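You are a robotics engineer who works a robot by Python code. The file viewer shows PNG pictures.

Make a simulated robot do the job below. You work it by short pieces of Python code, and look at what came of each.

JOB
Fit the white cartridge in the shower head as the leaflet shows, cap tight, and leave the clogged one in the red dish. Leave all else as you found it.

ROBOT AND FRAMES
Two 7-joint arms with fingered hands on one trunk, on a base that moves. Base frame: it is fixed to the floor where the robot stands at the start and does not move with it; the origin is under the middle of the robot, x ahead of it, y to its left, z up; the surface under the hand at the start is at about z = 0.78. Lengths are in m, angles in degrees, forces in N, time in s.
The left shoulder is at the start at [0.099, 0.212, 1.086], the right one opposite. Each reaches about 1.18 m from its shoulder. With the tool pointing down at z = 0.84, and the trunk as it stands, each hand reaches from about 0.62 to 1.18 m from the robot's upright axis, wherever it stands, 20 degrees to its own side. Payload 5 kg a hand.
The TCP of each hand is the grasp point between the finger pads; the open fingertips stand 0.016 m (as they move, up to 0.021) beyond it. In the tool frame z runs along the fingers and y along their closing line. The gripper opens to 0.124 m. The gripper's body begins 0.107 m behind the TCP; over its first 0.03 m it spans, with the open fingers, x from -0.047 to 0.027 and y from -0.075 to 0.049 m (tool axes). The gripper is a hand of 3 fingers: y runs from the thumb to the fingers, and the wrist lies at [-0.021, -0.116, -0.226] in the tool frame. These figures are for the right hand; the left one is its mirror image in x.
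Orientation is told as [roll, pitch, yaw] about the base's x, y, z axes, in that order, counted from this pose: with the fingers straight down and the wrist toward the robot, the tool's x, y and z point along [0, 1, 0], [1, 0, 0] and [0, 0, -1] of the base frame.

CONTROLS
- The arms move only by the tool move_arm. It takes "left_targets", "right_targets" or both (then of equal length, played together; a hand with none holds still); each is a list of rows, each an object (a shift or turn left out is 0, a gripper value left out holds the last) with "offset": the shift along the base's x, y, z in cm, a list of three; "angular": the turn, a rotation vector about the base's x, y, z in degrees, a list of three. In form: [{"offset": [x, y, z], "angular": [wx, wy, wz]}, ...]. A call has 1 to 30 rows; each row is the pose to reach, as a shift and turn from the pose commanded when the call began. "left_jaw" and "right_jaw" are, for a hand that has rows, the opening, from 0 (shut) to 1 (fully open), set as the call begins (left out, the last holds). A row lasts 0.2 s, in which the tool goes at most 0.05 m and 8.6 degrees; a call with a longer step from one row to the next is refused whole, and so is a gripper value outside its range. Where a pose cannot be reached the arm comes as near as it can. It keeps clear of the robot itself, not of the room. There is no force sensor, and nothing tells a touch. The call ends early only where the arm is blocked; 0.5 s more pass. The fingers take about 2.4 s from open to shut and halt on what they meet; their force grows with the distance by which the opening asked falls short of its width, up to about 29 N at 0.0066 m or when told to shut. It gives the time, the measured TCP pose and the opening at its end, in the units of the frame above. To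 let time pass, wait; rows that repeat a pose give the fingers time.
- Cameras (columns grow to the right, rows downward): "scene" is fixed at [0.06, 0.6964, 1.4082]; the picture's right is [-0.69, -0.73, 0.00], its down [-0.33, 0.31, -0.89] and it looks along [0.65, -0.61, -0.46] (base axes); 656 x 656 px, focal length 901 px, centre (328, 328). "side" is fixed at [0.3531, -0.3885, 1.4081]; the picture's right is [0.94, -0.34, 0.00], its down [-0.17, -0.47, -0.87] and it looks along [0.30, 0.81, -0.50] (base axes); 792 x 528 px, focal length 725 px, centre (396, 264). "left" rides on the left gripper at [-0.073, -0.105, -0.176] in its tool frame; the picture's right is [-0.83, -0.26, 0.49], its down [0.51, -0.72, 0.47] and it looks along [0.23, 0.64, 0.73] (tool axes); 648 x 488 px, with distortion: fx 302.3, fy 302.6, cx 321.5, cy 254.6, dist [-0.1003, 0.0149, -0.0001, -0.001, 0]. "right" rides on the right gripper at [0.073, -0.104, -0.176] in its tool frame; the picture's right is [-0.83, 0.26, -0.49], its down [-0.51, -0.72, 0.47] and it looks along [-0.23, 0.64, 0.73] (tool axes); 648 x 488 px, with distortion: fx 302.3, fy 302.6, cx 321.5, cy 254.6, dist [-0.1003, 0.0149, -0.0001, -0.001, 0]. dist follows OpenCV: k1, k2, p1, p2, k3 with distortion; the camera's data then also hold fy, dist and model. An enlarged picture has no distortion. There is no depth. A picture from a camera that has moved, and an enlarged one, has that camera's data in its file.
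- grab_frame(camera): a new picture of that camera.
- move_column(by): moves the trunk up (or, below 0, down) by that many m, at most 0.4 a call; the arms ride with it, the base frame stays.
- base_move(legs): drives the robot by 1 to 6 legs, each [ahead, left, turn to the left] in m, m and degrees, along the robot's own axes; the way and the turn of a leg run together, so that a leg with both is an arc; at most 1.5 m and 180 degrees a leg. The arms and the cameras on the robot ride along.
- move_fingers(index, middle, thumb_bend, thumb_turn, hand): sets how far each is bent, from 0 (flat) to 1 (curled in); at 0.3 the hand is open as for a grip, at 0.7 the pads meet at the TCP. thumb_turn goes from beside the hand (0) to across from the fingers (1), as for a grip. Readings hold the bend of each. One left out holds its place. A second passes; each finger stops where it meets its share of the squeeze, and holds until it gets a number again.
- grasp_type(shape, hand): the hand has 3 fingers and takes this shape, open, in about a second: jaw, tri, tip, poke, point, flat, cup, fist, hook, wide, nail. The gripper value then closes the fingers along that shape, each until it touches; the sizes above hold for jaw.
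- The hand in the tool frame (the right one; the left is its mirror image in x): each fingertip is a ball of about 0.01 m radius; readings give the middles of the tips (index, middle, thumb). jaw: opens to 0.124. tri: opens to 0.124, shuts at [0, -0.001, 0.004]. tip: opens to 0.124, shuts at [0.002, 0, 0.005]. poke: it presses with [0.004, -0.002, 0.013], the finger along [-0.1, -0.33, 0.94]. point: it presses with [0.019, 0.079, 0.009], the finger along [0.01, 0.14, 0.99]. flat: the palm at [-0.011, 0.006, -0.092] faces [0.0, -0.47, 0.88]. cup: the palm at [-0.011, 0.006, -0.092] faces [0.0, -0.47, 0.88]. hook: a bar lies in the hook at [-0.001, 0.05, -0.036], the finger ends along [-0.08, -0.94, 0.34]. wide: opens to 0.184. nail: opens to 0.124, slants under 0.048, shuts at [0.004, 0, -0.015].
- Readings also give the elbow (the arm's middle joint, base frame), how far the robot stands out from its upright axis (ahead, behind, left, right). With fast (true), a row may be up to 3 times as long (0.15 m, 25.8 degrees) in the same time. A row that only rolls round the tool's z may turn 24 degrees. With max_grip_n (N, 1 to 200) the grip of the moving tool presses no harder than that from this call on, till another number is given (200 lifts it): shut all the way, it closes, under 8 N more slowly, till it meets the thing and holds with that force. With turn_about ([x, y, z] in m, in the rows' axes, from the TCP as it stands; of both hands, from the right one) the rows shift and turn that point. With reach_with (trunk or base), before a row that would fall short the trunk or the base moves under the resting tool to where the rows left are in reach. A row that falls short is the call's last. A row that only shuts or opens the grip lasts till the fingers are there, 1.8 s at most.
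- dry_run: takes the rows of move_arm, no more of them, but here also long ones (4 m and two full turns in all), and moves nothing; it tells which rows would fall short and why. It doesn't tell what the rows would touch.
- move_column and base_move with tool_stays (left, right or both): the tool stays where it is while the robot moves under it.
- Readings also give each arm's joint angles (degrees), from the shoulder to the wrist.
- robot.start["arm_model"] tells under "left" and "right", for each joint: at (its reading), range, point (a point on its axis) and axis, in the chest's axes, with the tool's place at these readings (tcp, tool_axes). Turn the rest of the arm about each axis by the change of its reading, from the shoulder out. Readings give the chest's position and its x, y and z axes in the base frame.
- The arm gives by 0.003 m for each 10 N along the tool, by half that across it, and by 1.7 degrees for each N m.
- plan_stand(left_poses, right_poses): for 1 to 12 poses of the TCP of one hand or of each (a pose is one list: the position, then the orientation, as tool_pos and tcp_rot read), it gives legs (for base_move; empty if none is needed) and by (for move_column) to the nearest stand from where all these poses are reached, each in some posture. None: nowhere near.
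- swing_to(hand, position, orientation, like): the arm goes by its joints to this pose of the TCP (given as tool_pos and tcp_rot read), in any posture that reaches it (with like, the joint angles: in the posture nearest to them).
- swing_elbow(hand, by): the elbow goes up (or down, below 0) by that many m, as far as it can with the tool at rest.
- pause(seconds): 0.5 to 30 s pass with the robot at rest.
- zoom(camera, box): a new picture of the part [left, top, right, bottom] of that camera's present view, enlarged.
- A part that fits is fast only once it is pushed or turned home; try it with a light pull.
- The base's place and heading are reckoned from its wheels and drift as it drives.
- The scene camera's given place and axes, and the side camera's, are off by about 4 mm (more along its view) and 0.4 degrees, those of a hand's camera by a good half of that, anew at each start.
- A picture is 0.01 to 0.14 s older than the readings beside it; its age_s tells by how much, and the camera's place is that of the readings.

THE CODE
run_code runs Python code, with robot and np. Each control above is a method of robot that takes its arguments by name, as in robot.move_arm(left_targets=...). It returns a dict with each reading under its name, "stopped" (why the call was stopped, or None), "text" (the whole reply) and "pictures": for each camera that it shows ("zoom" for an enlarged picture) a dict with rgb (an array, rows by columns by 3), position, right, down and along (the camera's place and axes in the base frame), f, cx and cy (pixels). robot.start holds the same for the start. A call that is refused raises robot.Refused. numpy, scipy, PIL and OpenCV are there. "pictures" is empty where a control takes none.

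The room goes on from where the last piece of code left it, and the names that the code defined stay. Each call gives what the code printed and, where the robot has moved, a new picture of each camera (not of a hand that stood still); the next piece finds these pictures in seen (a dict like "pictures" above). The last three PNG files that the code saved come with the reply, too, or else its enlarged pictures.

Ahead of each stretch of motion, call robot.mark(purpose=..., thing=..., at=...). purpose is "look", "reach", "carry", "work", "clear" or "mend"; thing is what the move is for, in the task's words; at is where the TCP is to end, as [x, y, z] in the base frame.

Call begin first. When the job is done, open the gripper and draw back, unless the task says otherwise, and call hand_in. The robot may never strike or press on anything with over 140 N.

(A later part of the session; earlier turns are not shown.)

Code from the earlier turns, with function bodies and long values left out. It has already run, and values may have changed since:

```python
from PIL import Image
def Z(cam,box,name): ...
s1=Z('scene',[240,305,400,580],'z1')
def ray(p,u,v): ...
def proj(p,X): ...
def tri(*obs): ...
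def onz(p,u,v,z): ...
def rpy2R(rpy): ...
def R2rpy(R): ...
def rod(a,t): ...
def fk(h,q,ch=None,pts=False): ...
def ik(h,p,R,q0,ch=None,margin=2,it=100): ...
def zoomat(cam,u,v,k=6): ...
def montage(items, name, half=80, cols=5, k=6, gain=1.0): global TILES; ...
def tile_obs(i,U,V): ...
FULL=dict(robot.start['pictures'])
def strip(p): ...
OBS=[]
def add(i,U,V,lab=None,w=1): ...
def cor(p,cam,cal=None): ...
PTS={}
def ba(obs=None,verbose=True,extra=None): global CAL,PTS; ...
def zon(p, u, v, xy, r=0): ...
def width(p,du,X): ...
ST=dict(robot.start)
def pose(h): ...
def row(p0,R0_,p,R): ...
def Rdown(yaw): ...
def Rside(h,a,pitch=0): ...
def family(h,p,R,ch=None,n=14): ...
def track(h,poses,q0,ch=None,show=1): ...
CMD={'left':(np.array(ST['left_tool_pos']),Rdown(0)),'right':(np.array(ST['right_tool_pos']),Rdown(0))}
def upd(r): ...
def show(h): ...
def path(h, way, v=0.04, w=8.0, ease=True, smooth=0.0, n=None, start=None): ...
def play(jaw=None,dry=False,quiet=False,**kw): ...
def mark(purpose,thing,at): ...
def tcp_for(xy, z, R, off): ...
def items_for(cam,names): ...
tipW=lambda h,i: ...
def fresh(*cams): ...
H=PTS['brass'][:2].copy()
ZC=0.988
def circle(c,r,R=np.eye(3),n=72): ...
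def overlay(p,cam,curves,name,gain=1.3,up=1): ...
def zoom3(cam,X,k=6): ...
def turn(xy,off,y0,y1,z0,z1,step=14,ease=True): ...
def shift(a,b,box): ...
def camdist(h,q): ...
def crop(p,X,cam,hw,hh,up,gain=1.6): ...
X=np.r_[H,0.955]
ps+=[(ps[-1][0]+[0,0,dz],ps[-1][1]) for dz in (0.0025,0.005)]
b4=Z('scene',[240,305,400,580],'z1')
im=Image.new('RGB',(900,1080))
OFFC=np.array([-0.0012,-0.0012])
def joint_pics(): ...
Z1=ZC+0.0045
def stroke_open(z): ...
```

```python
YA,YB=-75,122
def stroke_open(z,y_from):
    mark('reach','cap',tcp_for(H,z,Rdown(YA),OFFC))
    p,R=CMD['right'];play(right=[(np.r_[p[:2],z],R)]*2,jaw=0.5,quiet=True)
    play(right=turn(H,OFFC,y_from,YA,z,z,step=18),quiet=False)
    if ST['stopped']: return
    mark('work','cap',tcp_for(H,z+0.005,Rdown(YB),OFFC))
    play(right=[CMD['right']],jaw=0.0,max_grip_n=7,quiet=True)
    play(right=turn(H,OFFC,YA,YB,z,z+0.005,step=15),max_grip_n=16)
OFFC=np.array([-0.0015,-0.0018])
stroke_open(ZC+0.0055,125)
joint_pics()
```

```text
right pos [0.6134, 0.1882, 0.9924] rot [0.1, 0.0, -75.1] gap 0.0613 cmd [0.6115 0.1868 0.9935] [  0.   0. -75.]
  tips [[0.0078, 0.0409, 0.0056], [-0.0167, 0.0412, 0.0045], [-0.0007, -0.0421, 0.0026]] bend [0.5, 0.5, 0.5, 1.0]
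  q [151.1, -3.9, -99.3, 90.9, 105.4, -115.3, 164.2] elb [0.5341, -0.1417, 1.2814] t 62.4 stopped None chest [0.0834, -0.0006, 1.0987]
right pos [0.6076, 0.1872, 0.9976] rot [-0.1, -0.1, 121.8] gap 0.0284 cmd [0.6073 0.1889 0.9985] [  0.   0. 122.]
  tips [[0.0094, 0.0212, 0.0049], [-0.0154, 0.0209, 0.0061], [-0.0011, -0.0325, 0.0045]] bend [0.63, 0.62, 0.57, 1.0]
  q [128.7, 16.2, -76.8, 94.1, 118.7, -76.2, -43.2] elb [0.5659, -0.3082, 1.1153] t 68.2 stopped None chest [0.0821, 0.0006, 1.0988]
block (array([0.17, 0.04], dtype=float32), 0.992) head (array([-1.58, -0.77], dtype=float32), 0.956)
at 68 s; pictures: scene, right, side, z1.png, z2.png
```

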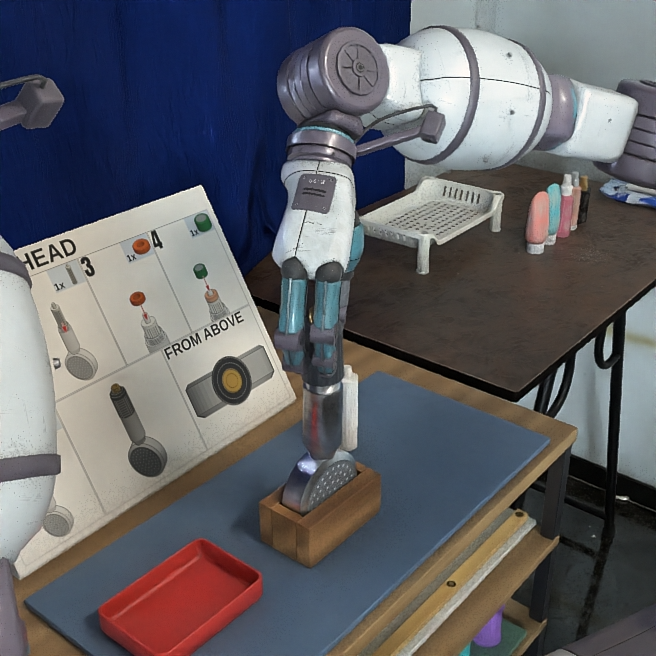

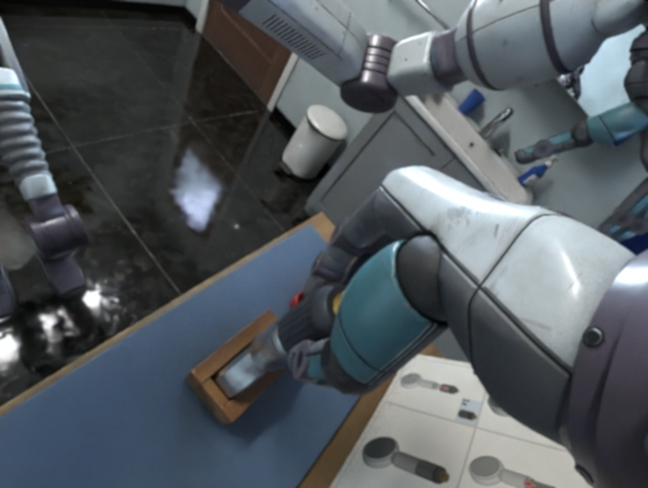

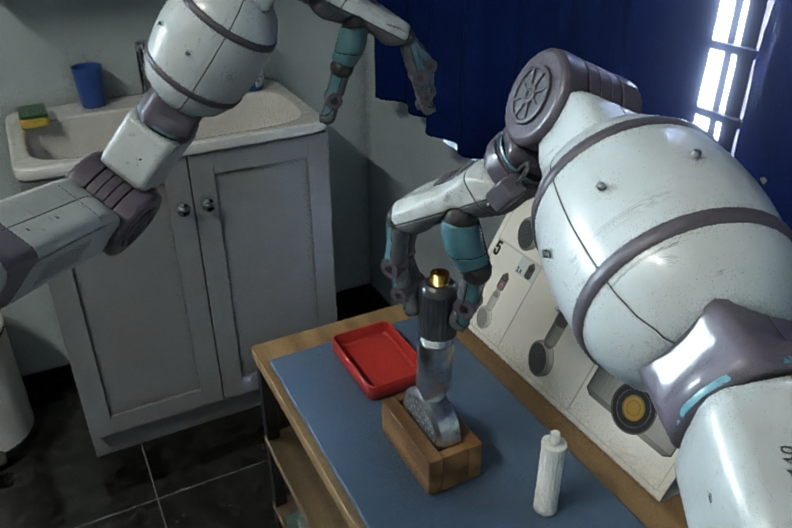

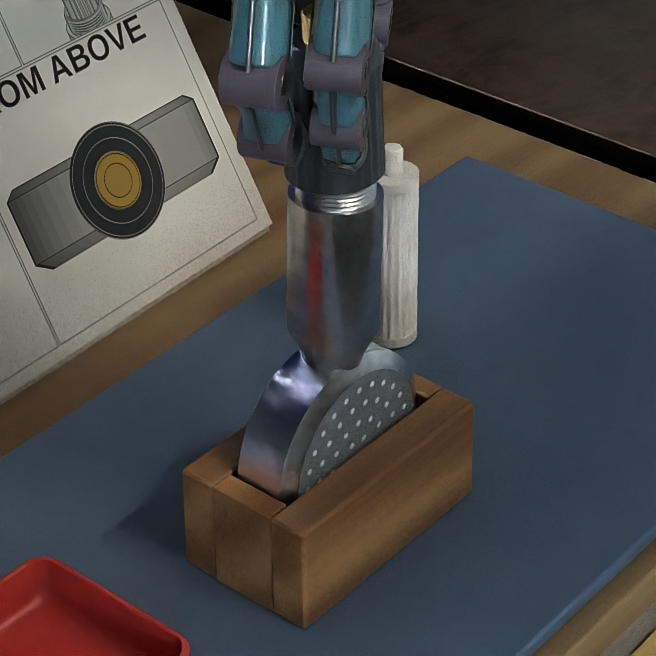

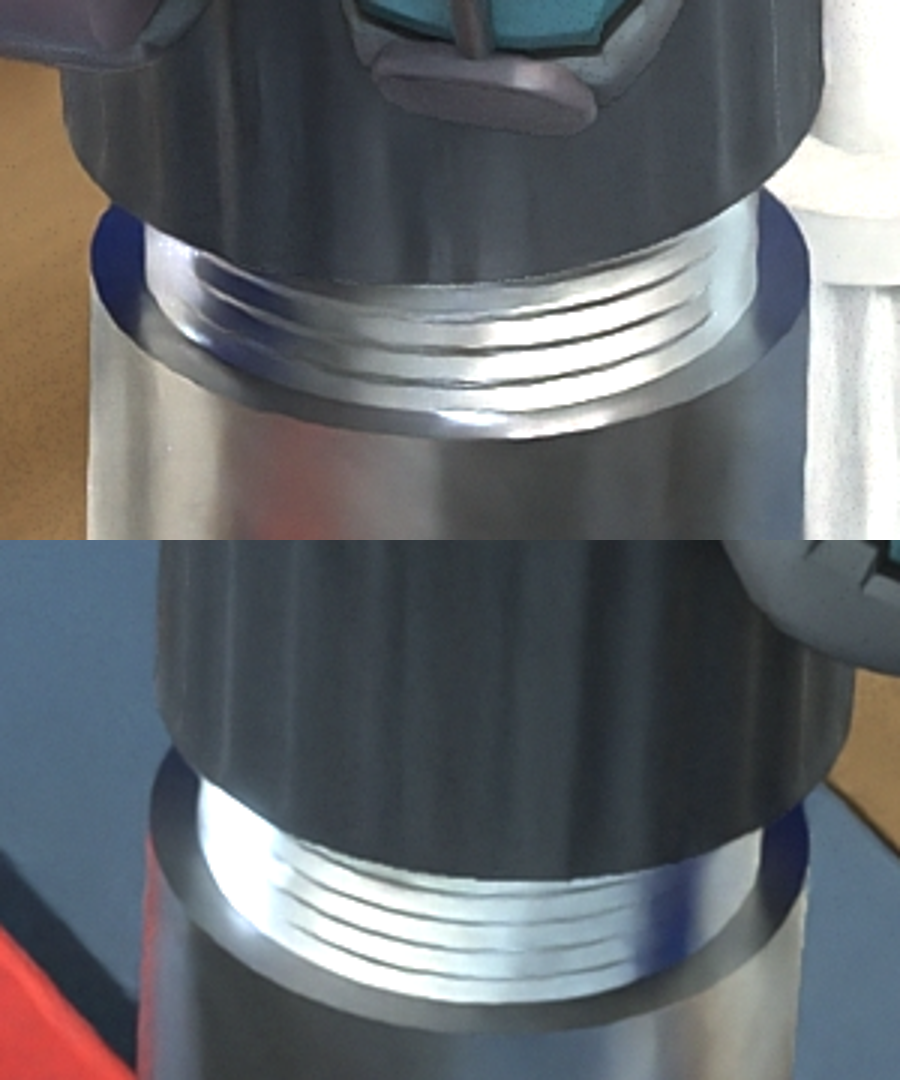

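```python
OFFCAP=np.array([-0.0027,-0.0048]);R1=Rdown(122)
CAPSPOT=np.array([0.665,-0.045]);RC=Rdown(85)
z0=CMD['right'][0][2]
up=[(tcp_for(H,z0+dz,R1,OFFCAP),R1) for dz in (0.003,0.010,0.022,0.038,0.056)]
way=[(tcp_for(H,z0+0.078,R1,OFFCAP),R1),(np.array([0.635,0.06,1.06]),Rdown(108)),(tcp_for(CAPSPOT,0.93,RC,OFFCAP)+[-0.005,0.008,0],Rdown(88)),(tcp_for(CAPSPOT,0.835,RC,OFFCAP),RC)]
ps=up+path('right',way,start=up[-1],smooth=0.5,v=0.038)
print(len(ps));play(right=ps,dry=True)
mark('carry','cap',tcp_for(CAPSPOT,0.820,RC,OFFCAP))
play(right=ps)
fresh('scene','right','side')
p=zoom3('scene',np.r_[H,0.98]);Image.fromarray(p['rgb']).save('z1.png');h1=p
p=zoom3('side',np.r_[H,0.98]);Image.fromarray(p['rgb']).save('z2.png');h2=p
zb=CMD['right'][0][2]-0.032
overlay(zoom3('scene',np.r_[CAPSPOT,0.81]),'scene',[circle(np.r_[CAPSPOT,zb],0.0203),circle(np.r_[CAPSPOT,0.788],0.0203)],'z3')
```

```text
19
every row is in reach
right fingertips at the last pose, as now bent (base frame): [[0.656, -0.018, 0.829], [0.681, -0.02, 0.828], [0.662, -0.071, 0.83]]
right pos [0.6631, -0.0394, 0.8346] rot [0.1, -0.1, 84.8] gap 0.0284 cmd [ 0.6627 -0.04    0.835 ] [ 0.  0. 85.]
  tips [[0.008, 0.0207, 0.0049], [-0.0152, 0.0212, 0.0048], [-0.0002, -0.0319, 0.0046]] bend [0.62, 0.63, 0.57, 1.0]
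  q [118.8, 47.1, -84.1, 111.4, 100.3, -58.0, -24.9] elb [0.4461, -0.5388, 1.0421] t 72.6 stopped None chest [0.0819, -0.0003, 1.0991]
at 73 s; pictures: scene, right, side, z1.png, z2.png, z3.png
```

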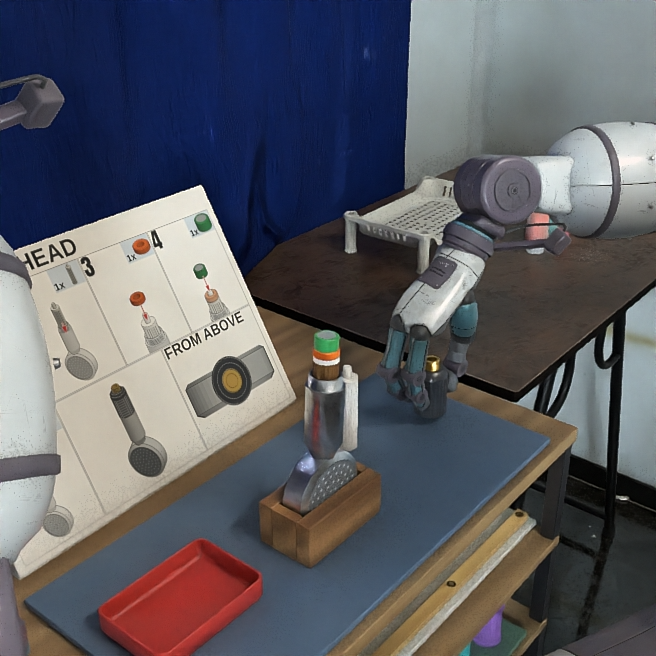

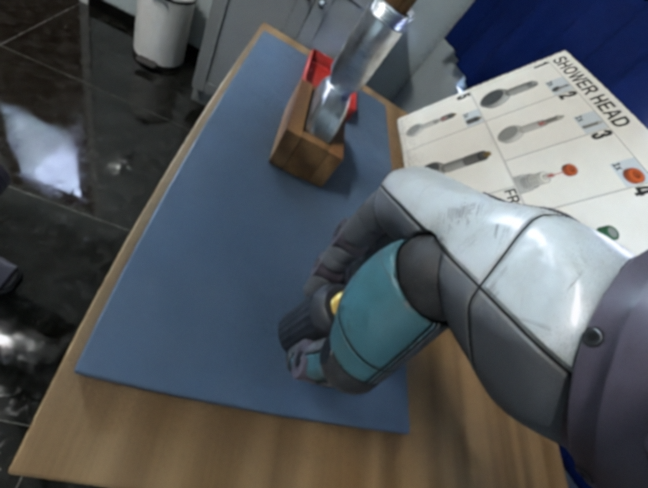

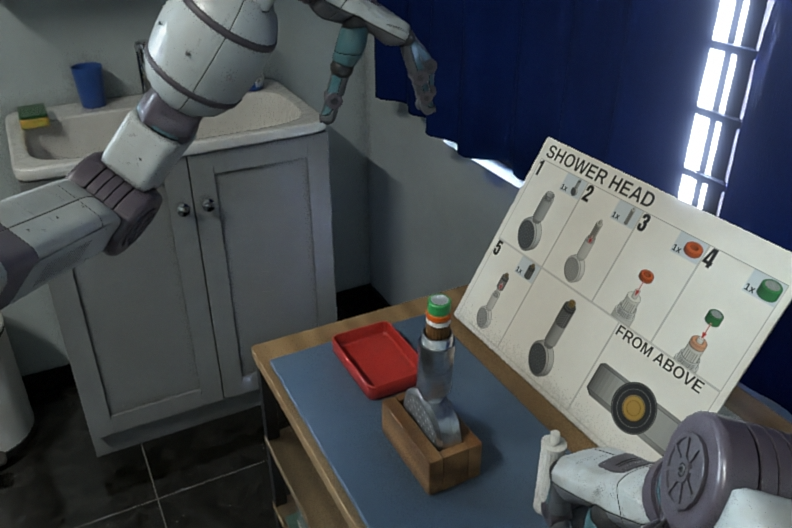

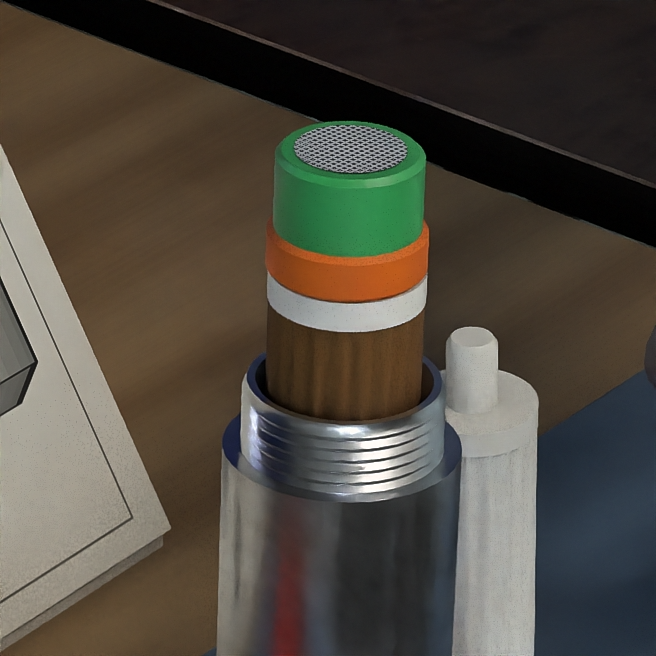

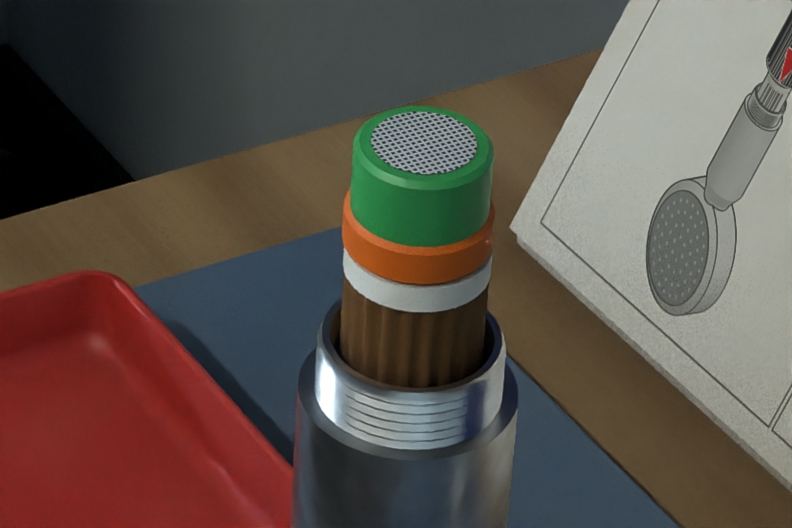

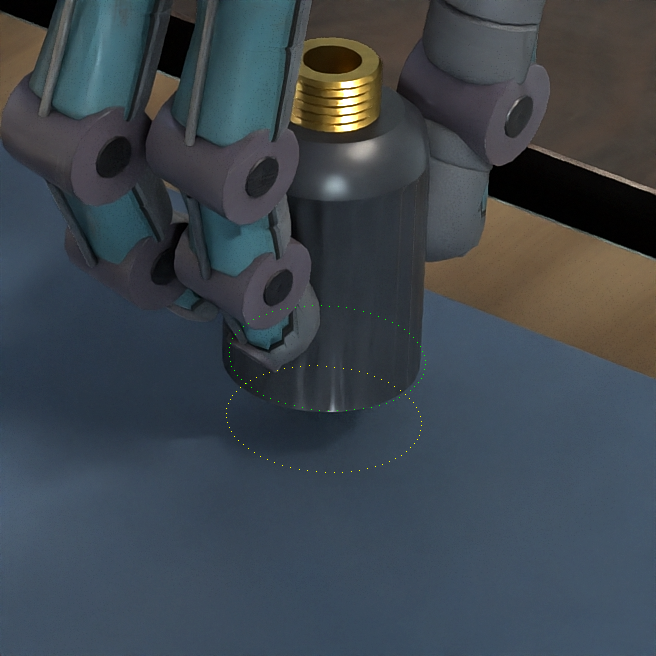

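```python
H1=cor(h1,'scene');H2=cor(h2,'side')
G,e=tri((H1,351,148),(H2,424,142));print('strainer top',G,e)
print('dia strainer',width(H1,426-275,G),width(H2,493-352,G),'ring',width(H1,429-266,G-[0,0,.017]),width(H2,495-343,G-[0,0,.017]),'cart',width(H1,427-267,G-[0,0,.024]),'neck',width(H1,444-242,G-[0,0,.045]),'bore',width(H1,434-252,G-[0,0,.042]),width(H2,495-327,G-[0,0,.042]))
for nm,(u,v),(u2,v2),r in (('strainer bottom',(348,256),(418,246),.012),('ring bottom',(347,301),(416,284),.013),('endcap bottom',(346,332),(414,312),.013),('neck top',(343,426),(408,394),.016),('shoulder',(341,501),(404,458),.019)):
    xy=G[:2] if r<.015 else H
    print(nm,round(zon(H1,u,v,xy,r),4),round(zon(H2,u2,v2,xy,r),4))
NK,e=tri((H1,343,386),(H2,411,344));print('neck centre',NK,e)
mark('carry','cap',tcp_for(CAPSPOT,0.8195,RC,OFFCAP))
CAPPOSE=(tcp_for(CAPSPOT,0.8195,RC,OFFCAP),RC)
play(right=[(CAPPOSE[0]+[0,0,dz],RC) for dz in (0.008,0.003,0)])
fresh('scene','right')
overlay(zoom3('scene',np.r_[CAPSPOT,0.81]),'scene',[circle(np.r_[CAPSPOT,0.788],0.0203)],'z3')
```

```text
strainer top [0.6111 0.1816 1.0095] [0.0001, 0.0001]
dia strainer 0.02386512993567146 0.02389771840053203 ring 0.02599802154611282 0.026058232398505108 cart 0.025615049656307582 neck 0.03270077955610563 bore 0.029416512949112752 0.029282567445720224
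strainer bottom 0.9968 0.9963
ring bottom 0.9892 0.9892
endcap bottom 0.9836 0.9834
neck top 0.9715 0.9645
shoulder 0.9595 0.953
neck centre [0.6109 0.1835 0.9667] [0.0004, 0.0004]
right pos [0.6636, -0.0407, 0.82] rot [0.1, -0.2, 84.9] gap 0.0284 cmd [ 0.6627 -0.04    0.8195] [ 0.  0. 85.]
  tips [[0.008, 0.0207, 0.0049], [-0.0152, 0.0212, 0.0048], [-0.0002, -0.0319, 0.0046]] bend [0.62, 0.63, 0.57, 1.0]
  q [117.6, 47.1, -84.3, 111.2, 99.4, -57.2, -25.4] elb [0.4478, -0.5362, 1.0359] t 73.4 stopped None chest [0.0819, -0.0003, 1.0991]
at 73 s; pictures: scene, right, side, z3.png
```

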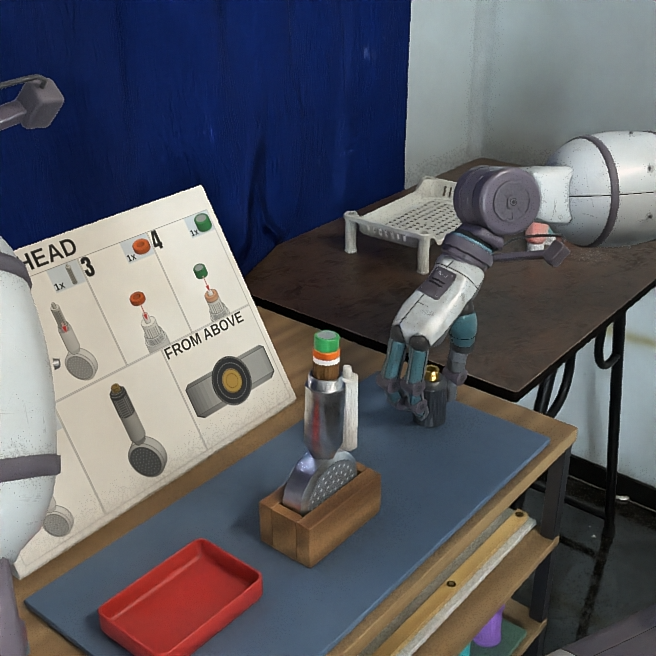

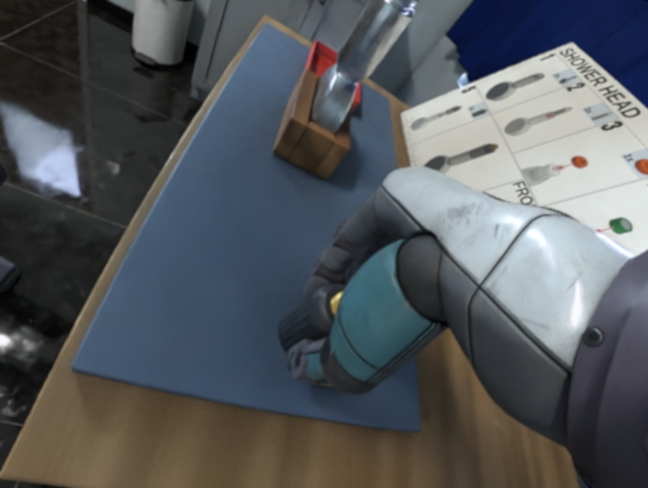

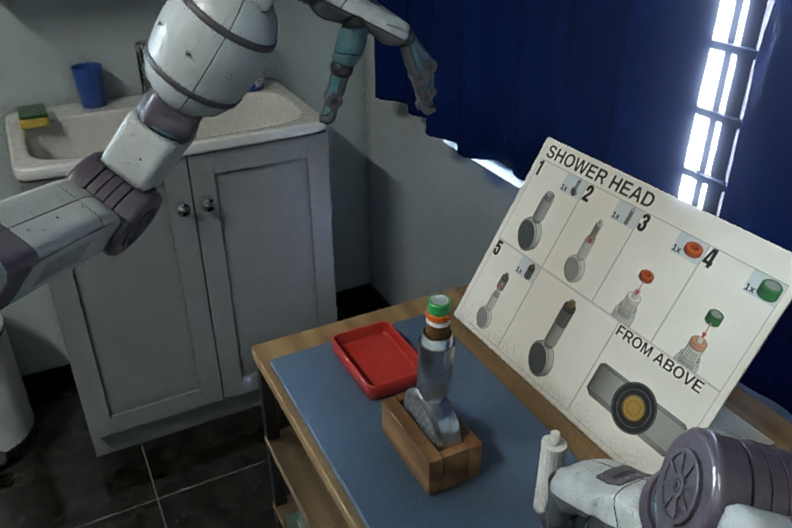

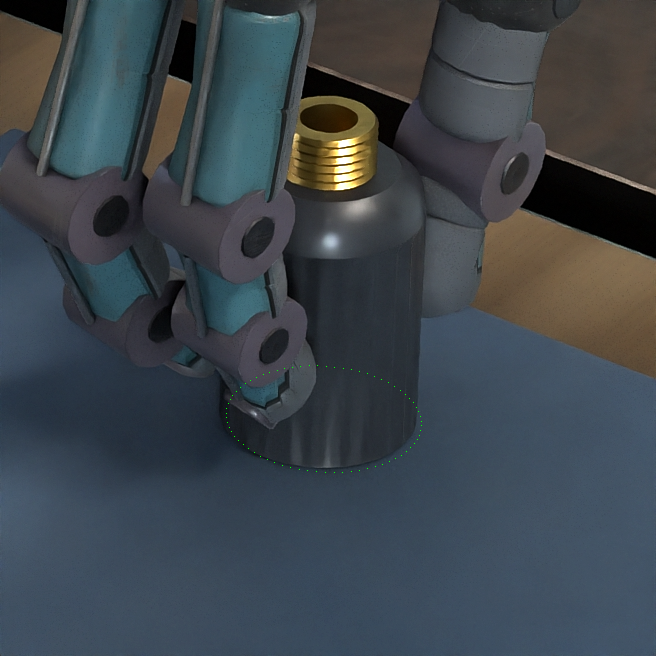

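```python
def segd(a,b,c,d):
    t=np.linspace(0,1,40)[:,None];P=a+(b-a)*t;Q=c+(d-c)*t
    return np.linalg.norm(P[:,None]-Q[None],axis=2).min()
def occl(h,q,X):
    x,R,P,_=fk(h,q,None,True);out={}
    for c in('scene','side'):
        o=FULL[c]['position']
        out[c]=np.round([segd(o,X,P[1],P[3])-.055,segd(o,X,P[3],P[4])-.06,segd(o,X,P[4],P[5]*.75+P[4]*.25)-.07,segd(o,X,P[5],P[6])-.05],3)
    return out
p0,_=CMD['left']
for yaw in (0,-20,-40,-60,-80,-100):
    q=np.array(ST['left_joint angles'])
    for t in np.linspace(0,1,12): q,e=ik('left',p0+(np.r_[G[:2],1.009]-p0)*t,Rdown(yaw*t),q,margin=1)
    print(yaw,np.round(q),round(e,4),np.round(fk('left',q,None,True)[2][3],2),occl('left',q,G-[0,0,.01]))
```

```text
0 [ 101.   48.  -37.  135.   62. -114.   62.] 0.0 [0.42 0.55 0.97] {'scene': array([ 0.123,  0.066, -0.036,  0.088]), 'side': array([0.338, 0.247, 0.157, 0.124])}
-20 [  90.   41.  -21.  133.   64. -114.   38.] 0.0 [0.42 0.51 0.9 ] {'scene': array([ 0.159,  0.093, -0.034,  0.079]), 'side': array([0.322, 0.228, 0.159, 0.138])}
-40 [  88.   41.  -17.  129.   74. -108.   19.] 0.0 [0.41 0.52 0.89] {'scene': array([ 0.166,  0.108, -0.012,  0.08 ]), 'side': array([0.329, 0.238, 0.165, 0.148])}
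-60 [  88.   39.  -15.  123.   84. -107.    1.] 0.0 [0.42 0.51 0.88] {'scene': array([0.168, 0.116, 0.013, 0.09 ]), 'side': array([0.323, 0.234, 0.163, 0.153])}
-80 [  89.   37.  -16.  117.   94. -110.  -16.] 0.0 [0.43 0.49 0.88] {'scene': array([0.163, 0.115, 0.035, 0.108]), 'side': array([0.307, 0.217, 0.154, 0.156])}
-100 [  92.   35.  -19.  111.  103. -114.  -31.] 0.0 [0.45 0.48 0.89] {'scene': array([0.152, 0.11 , 0.05 , 0.125]), 'side': array([0.29 , 0.199, 0.144, 0.157])}
at 73 s; pictures: none, as the robot has not moved
```

```python
RL=Rdown(-35);OFFL=np.array([0.0033,0.0005])
pre=tcp_for(G,1.043,RL,OFFL)
ps=path('left',[(pre+[0.006,0.04,0.018],Rdown(-32)),(pre,RL)],smooth=0.7)
print(len(ps));play(left=ps,dry=True)
mark('reach','green strainer',tcp_for(G,1.009,RL,OFFL))
play(left=ps,right=[CMD['right']],jaw={'left':0.36,'right':0.52})
fresh()
it=items_for('left',[('G',G),'nip','frBR','lfTR','matFR','blkNL','frBL','blkNR'])+items_for('scene',[('G',G)])+items_for('side',[('G',G)])
montage(it,'m1',gain=1.2,half=100)
p=zoom3('left',G,4);Image.fromarray(p['rgb']).save('z2.png')
p=zoom3('side',G+[0,0,.02],5);Image.fromarray(p['rgb']).save('z3.png')
```

```text
12
every row is in reach
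left fingertips at the last pose, as now bent (base frame): [[0.662, 0.132, 1.039], [0.676, 0.152, 1.038], [0.55, 0.221, 1.041]]
left pos [0.6085, 0.1799, 1.0425] rot [0.1, 0.1, -35.1] gap 0.0445 cmd [0.6087 0.1791 1.043 ] [  0.   0. -35.]
  tips [[-0.0073, 0.0322, 0.005], [0.015, 0.0319, 0.0052], [0.0002, -0.032, 0.0043]] bend [0.56, 0.56, 0.56, 1.0]
  q [100.1, 50.9, -30.3, 128.3, 79.8, -99.0, 28.4] elb [0.3968, 0.5716, 0.9795] t 76.1 stopped None chest [0.0839, -0.0001, 1.0999]
right pos [0.6628, -0.0394, 0.8181] rot [0.1, -0.1, 84.9] gap 0.0644 cmd [ 0.6627 -0.04    0.8195] [ 0.  0. 85.]
  tips [[0.0074, 0.0413, 0.0046], [-0.0155, 0.0423, 0.0059], [-0.0003, -0.0445, 0.0041]] bend [0.49, 0.49, 0.48, 1.0]
  q [118.0, 47.1, -85.2, 111.1, 99.6, -56.6, -25.5] elb [0.4474, -0.5375, 1.044] t 76.1 stopped None chest [0.0839, -0.0001, 1.0999]
at 76 s; pictures: scene, right, left, side, m1.png, z2.png, z3.png
```

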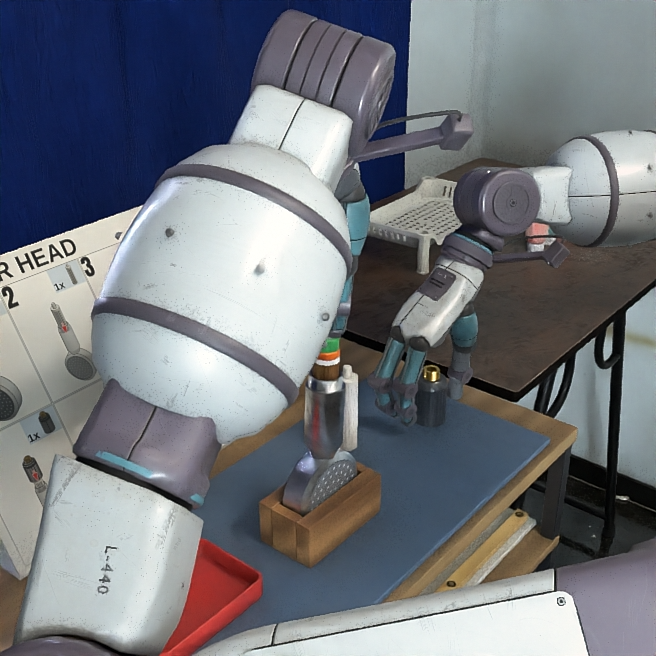

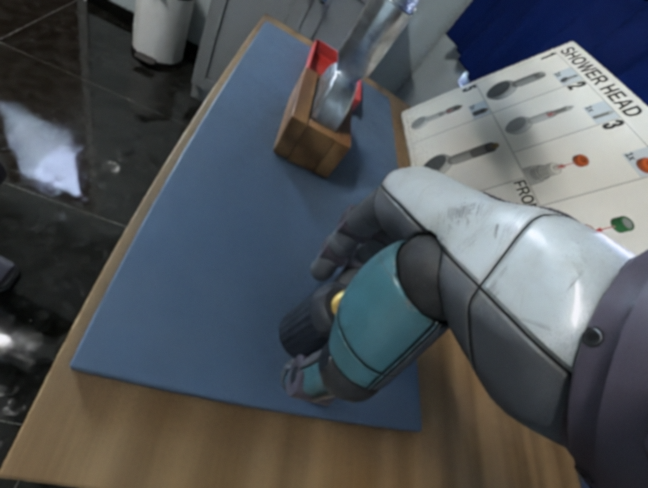

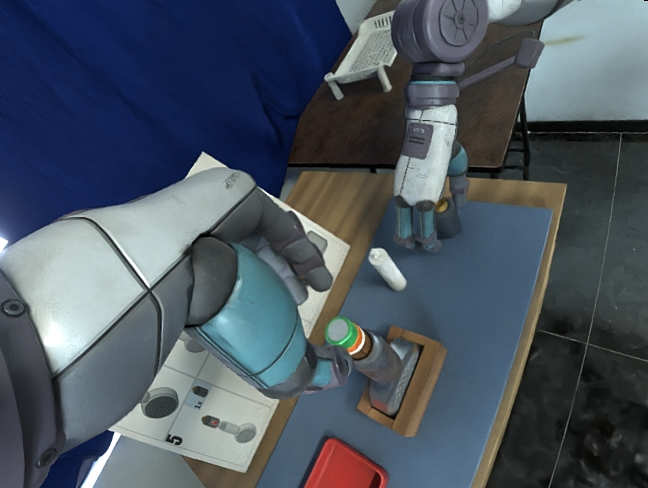

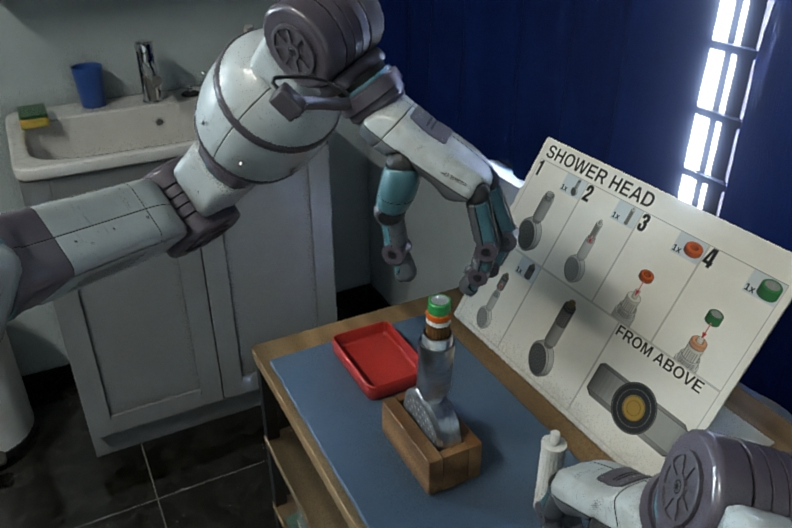

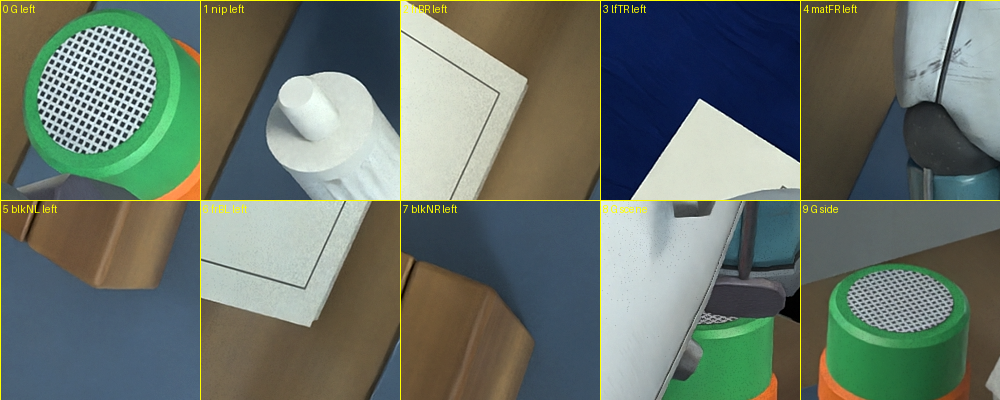

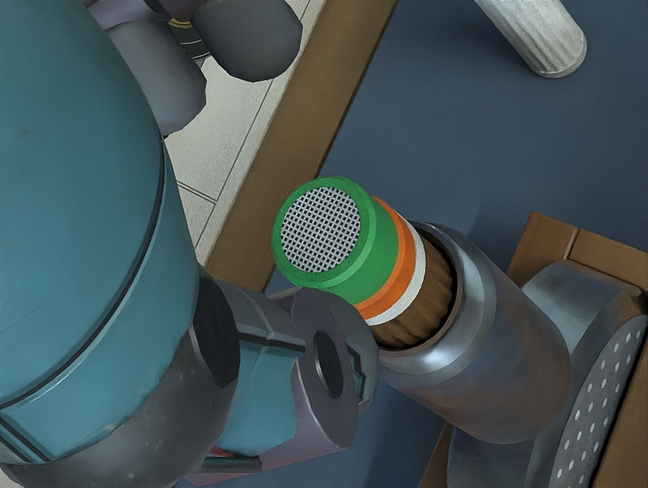

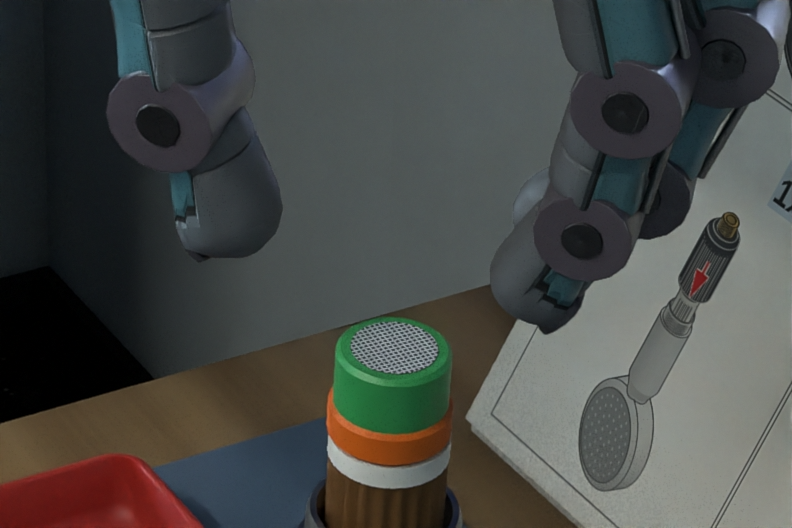

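```python
add(0,97,89);add(1,295,92);add(2,499,92,w=.6);add(3,699,99,w=.5);add(5,97,286,w=.4);add(6,305,288,w=.6);add(7,497,293,w=.4);add(9,901,300)
OBS.append(('G','scene',strip(h1),351,148,1))
ba();G=PTS['G']
def ball(p,cam,c,r=0.01):
    q=cor(p,cam);d=c-q['position'];d/=np.linalg.norm(d);a=np.cross(d,[0,0,1.]);a/=np.linalg.norm(a);return circle(c,r,np.array([a,np.cross(d,a),d]).T)
p=zoom3('side',G+[0,0,.025],6);overlay(p,'side',[ball(p,'side',tipW('left',i)) for i in range(3)]+[circle(G,0.009)],'z1',1.5,1.3)
p=zoom3('left',G+[0,0,.025],3.5);overlay(p,'left',[ball(p,'left',tipW('left',i)) for i in range(3)]+[circle(G,0.009)],'z2',1.3,1.4)
```

```text
scene [-0.5  3.2  3.4] [-0.15 -0.15  0.03]
side [ 2.2 -3.6  2. ] [ 0.   -0.08  0.07]
left [ 1.4  0.2 -0.9] [-0.15 -0.03 -0.13]
right [ 1.8  1.3 -2.8] [-0.04  0.08 -0.21]
G [0.611  0.1809 1.0092]
blkFR [0.649  0.1393 0.8375]
blkNL [0.5688 0.2439 0.8375]
blkNR [0.5825 0.1304 0.8381]
brass [0.6095 0.1876 1.0275]
frBL [0.763  0.446  0.7896]
frBR [0.8217 0.0488 0.7913]
lfTR [0.9691 0.0617 1.0444]
matFL [0.7239 0.4672 0.787 ]
matFR [ 0.7934 -0.086   0.7888]
nip [0.694  0.0717 0.8981]
at 76 s; pictures: z1.png, z2.png
```

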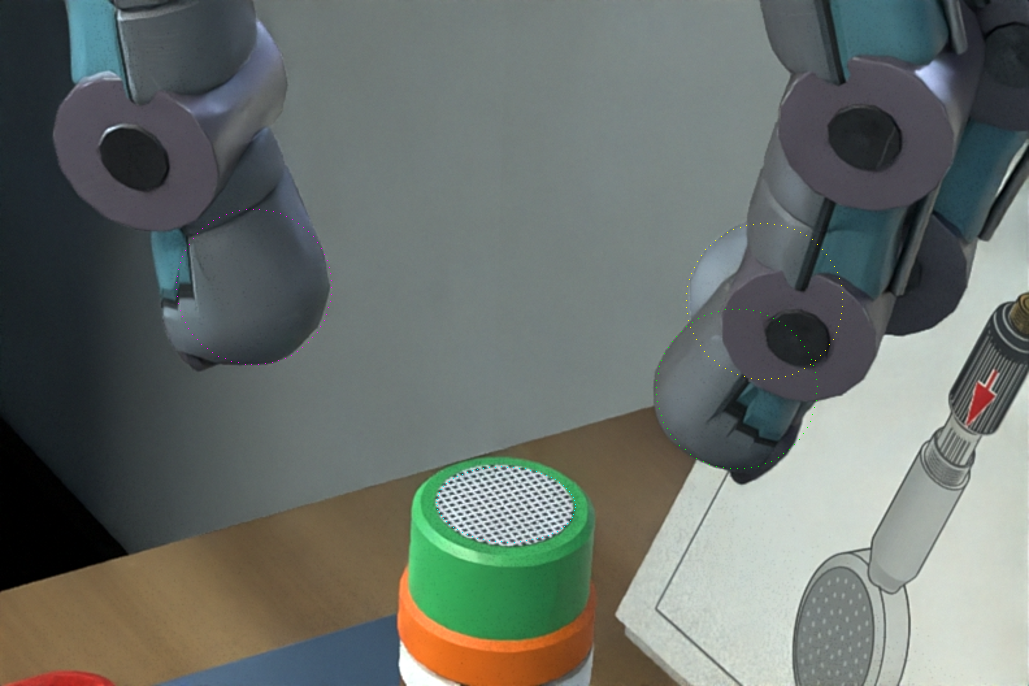

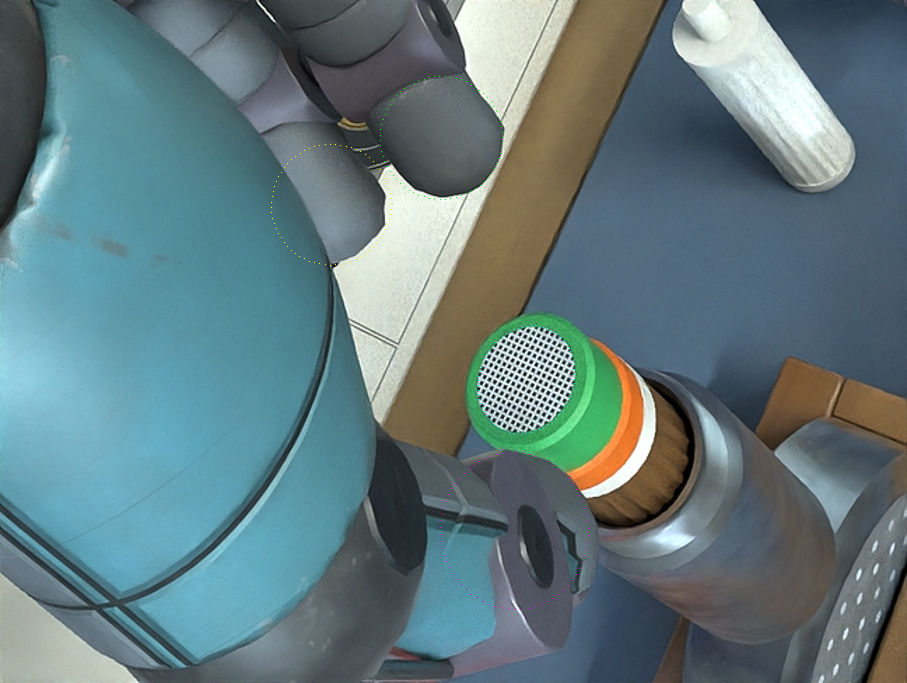

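```python
OFFL=np.array([0.0036,0.0008])
gS=tcp_for(G+[0,0.0002,0],1.0098,RL,OFFL)
play(left=path('left',[(gS,RL)],v=0.015),quiet=True)
play(left=[(gS,RL)],jaw=0.0,max_grip_n=5)
fresh('side','left','scene')
def two(name1,name2,X,hand='left',curves=(),k=6,kh=5):
    p=zoom3('side',X,k);overlay(p,'side',list(curves),name1,1.4,1.2)
    p2=zoom3(hand,X,kh);overlay(p2,hand,list(curves),name2,1.3,1.4)
    return p,p2
stack=[circle(G,0.009),circle([0.611,0.1815,0.9965],0.012),circle([0.611,0.1818,0.989],0.013),circle(NK-[0,0.0007,0],0.0163)]
k1,k2=two('z1','z2',G-[0,0,.01],curves=stack)
```

```text
left pos [0.6079, 0.1772, 1.009] rot [0.1, 0.0, -35.1] gap 0.0122 cmd [0.6083 0.1786 1.0098] [  0.   0. -35.]
  tips [[-0.0075, 0.0131, 0.0047], [0.0158, 0.0171, 0.0046], [-0.0004, -0.0209, 0.0038]] bend [0.67, 0.65, 0.65, 1.0]
  q [96.1, 52.0, -30.7, 130.1, 77.3, -96.2, 28.1] elb [0.3825, 0.5743, 0.9597] t 78.8 stopped None chest [0.0837, 0.0001, 1.0999]
at 79 s; pictures: scene, left, side, z1.png, z2.png
```

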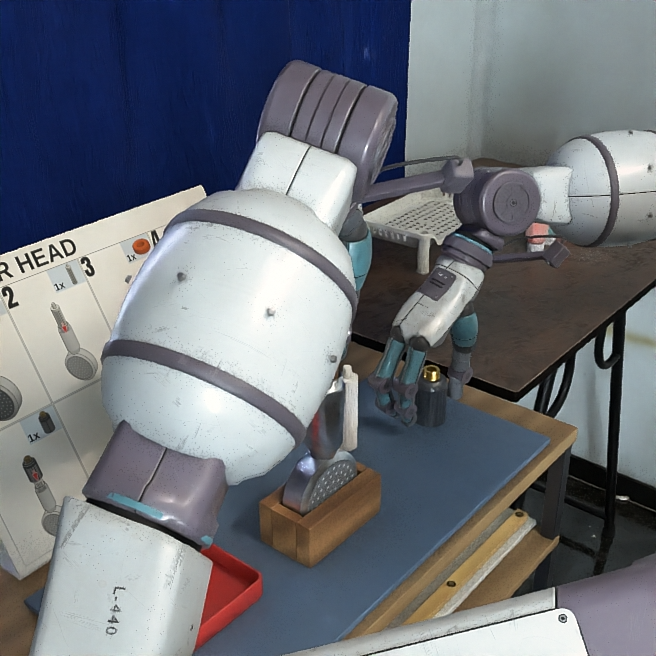

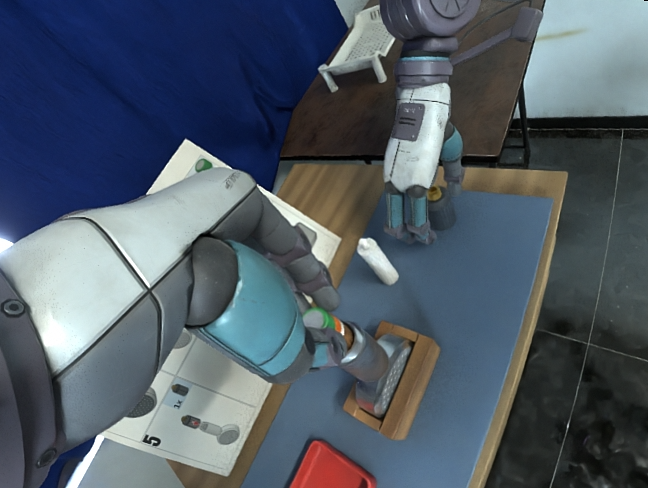

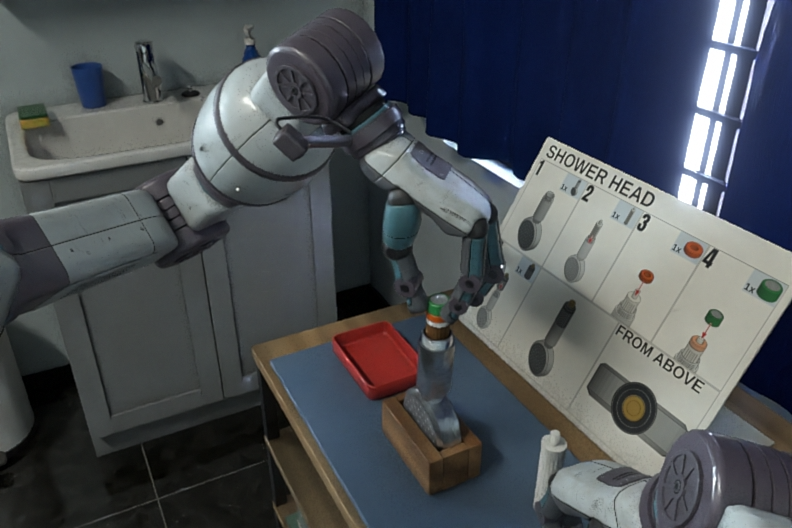

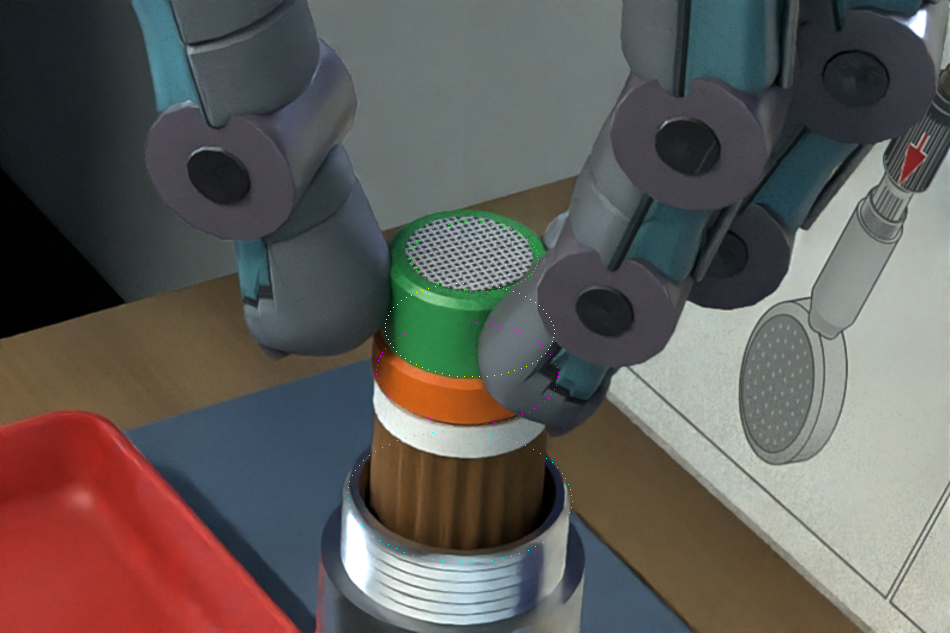

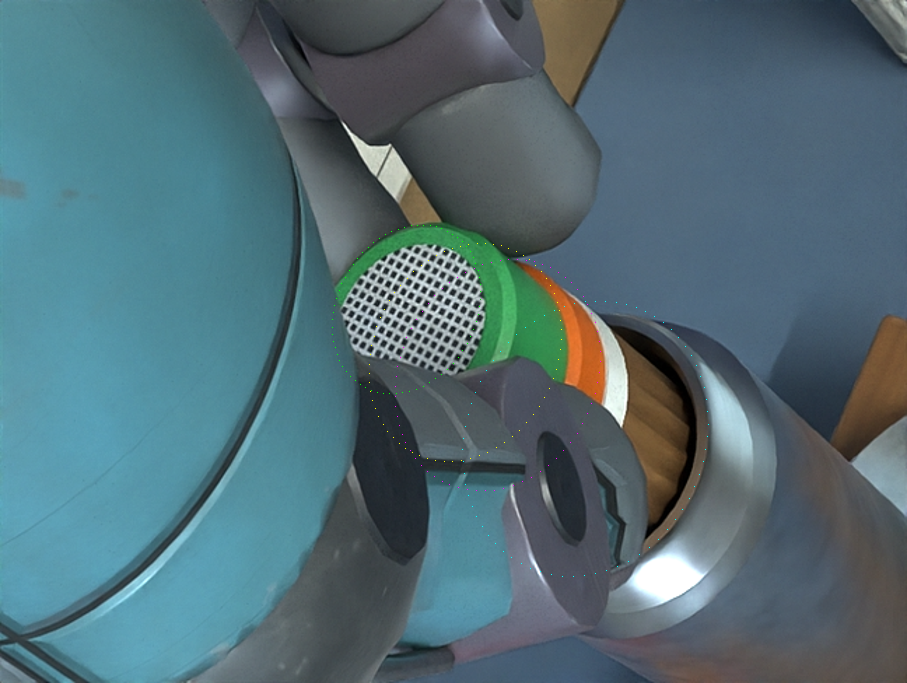

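```python
mark('carry','green strainer',[0.66,0.52,1.09])
play(left=[(gS+[0,0,dz],RL) for dz in (0.002,0.005,0.009,0.014,0.020,0.024)])
fresh('side','left','scene')
k3,k4=two('z1','z2',G-[0,0,.0],curves=stack)
```

```text
left pos [0.607, 0.1793, 1.0331] rot [0.1, 0.0, -35.1] gap 0.0134 cmd [0.6083 0.1786 1.0338] [  0.   0. -35.]
  tips [[-0.0083, 0.0134, 0.0049], [0.0158, 0.0171, 0.0046], [-0.0018, -0.0201, 0.0025]] bend [0.67, 0.65, 0.64, 1.0]
  q [98.9, 51.2, -30.3, 129.0, 79.2, -98.3, 28.5] elb [0.3917, 0.5736, 0.9722] t 80.5 stopped None chest [0.0837, 0.0001, 1.1]
at 81 s; pictures: scene, left, side, z1.png, z2.png
```

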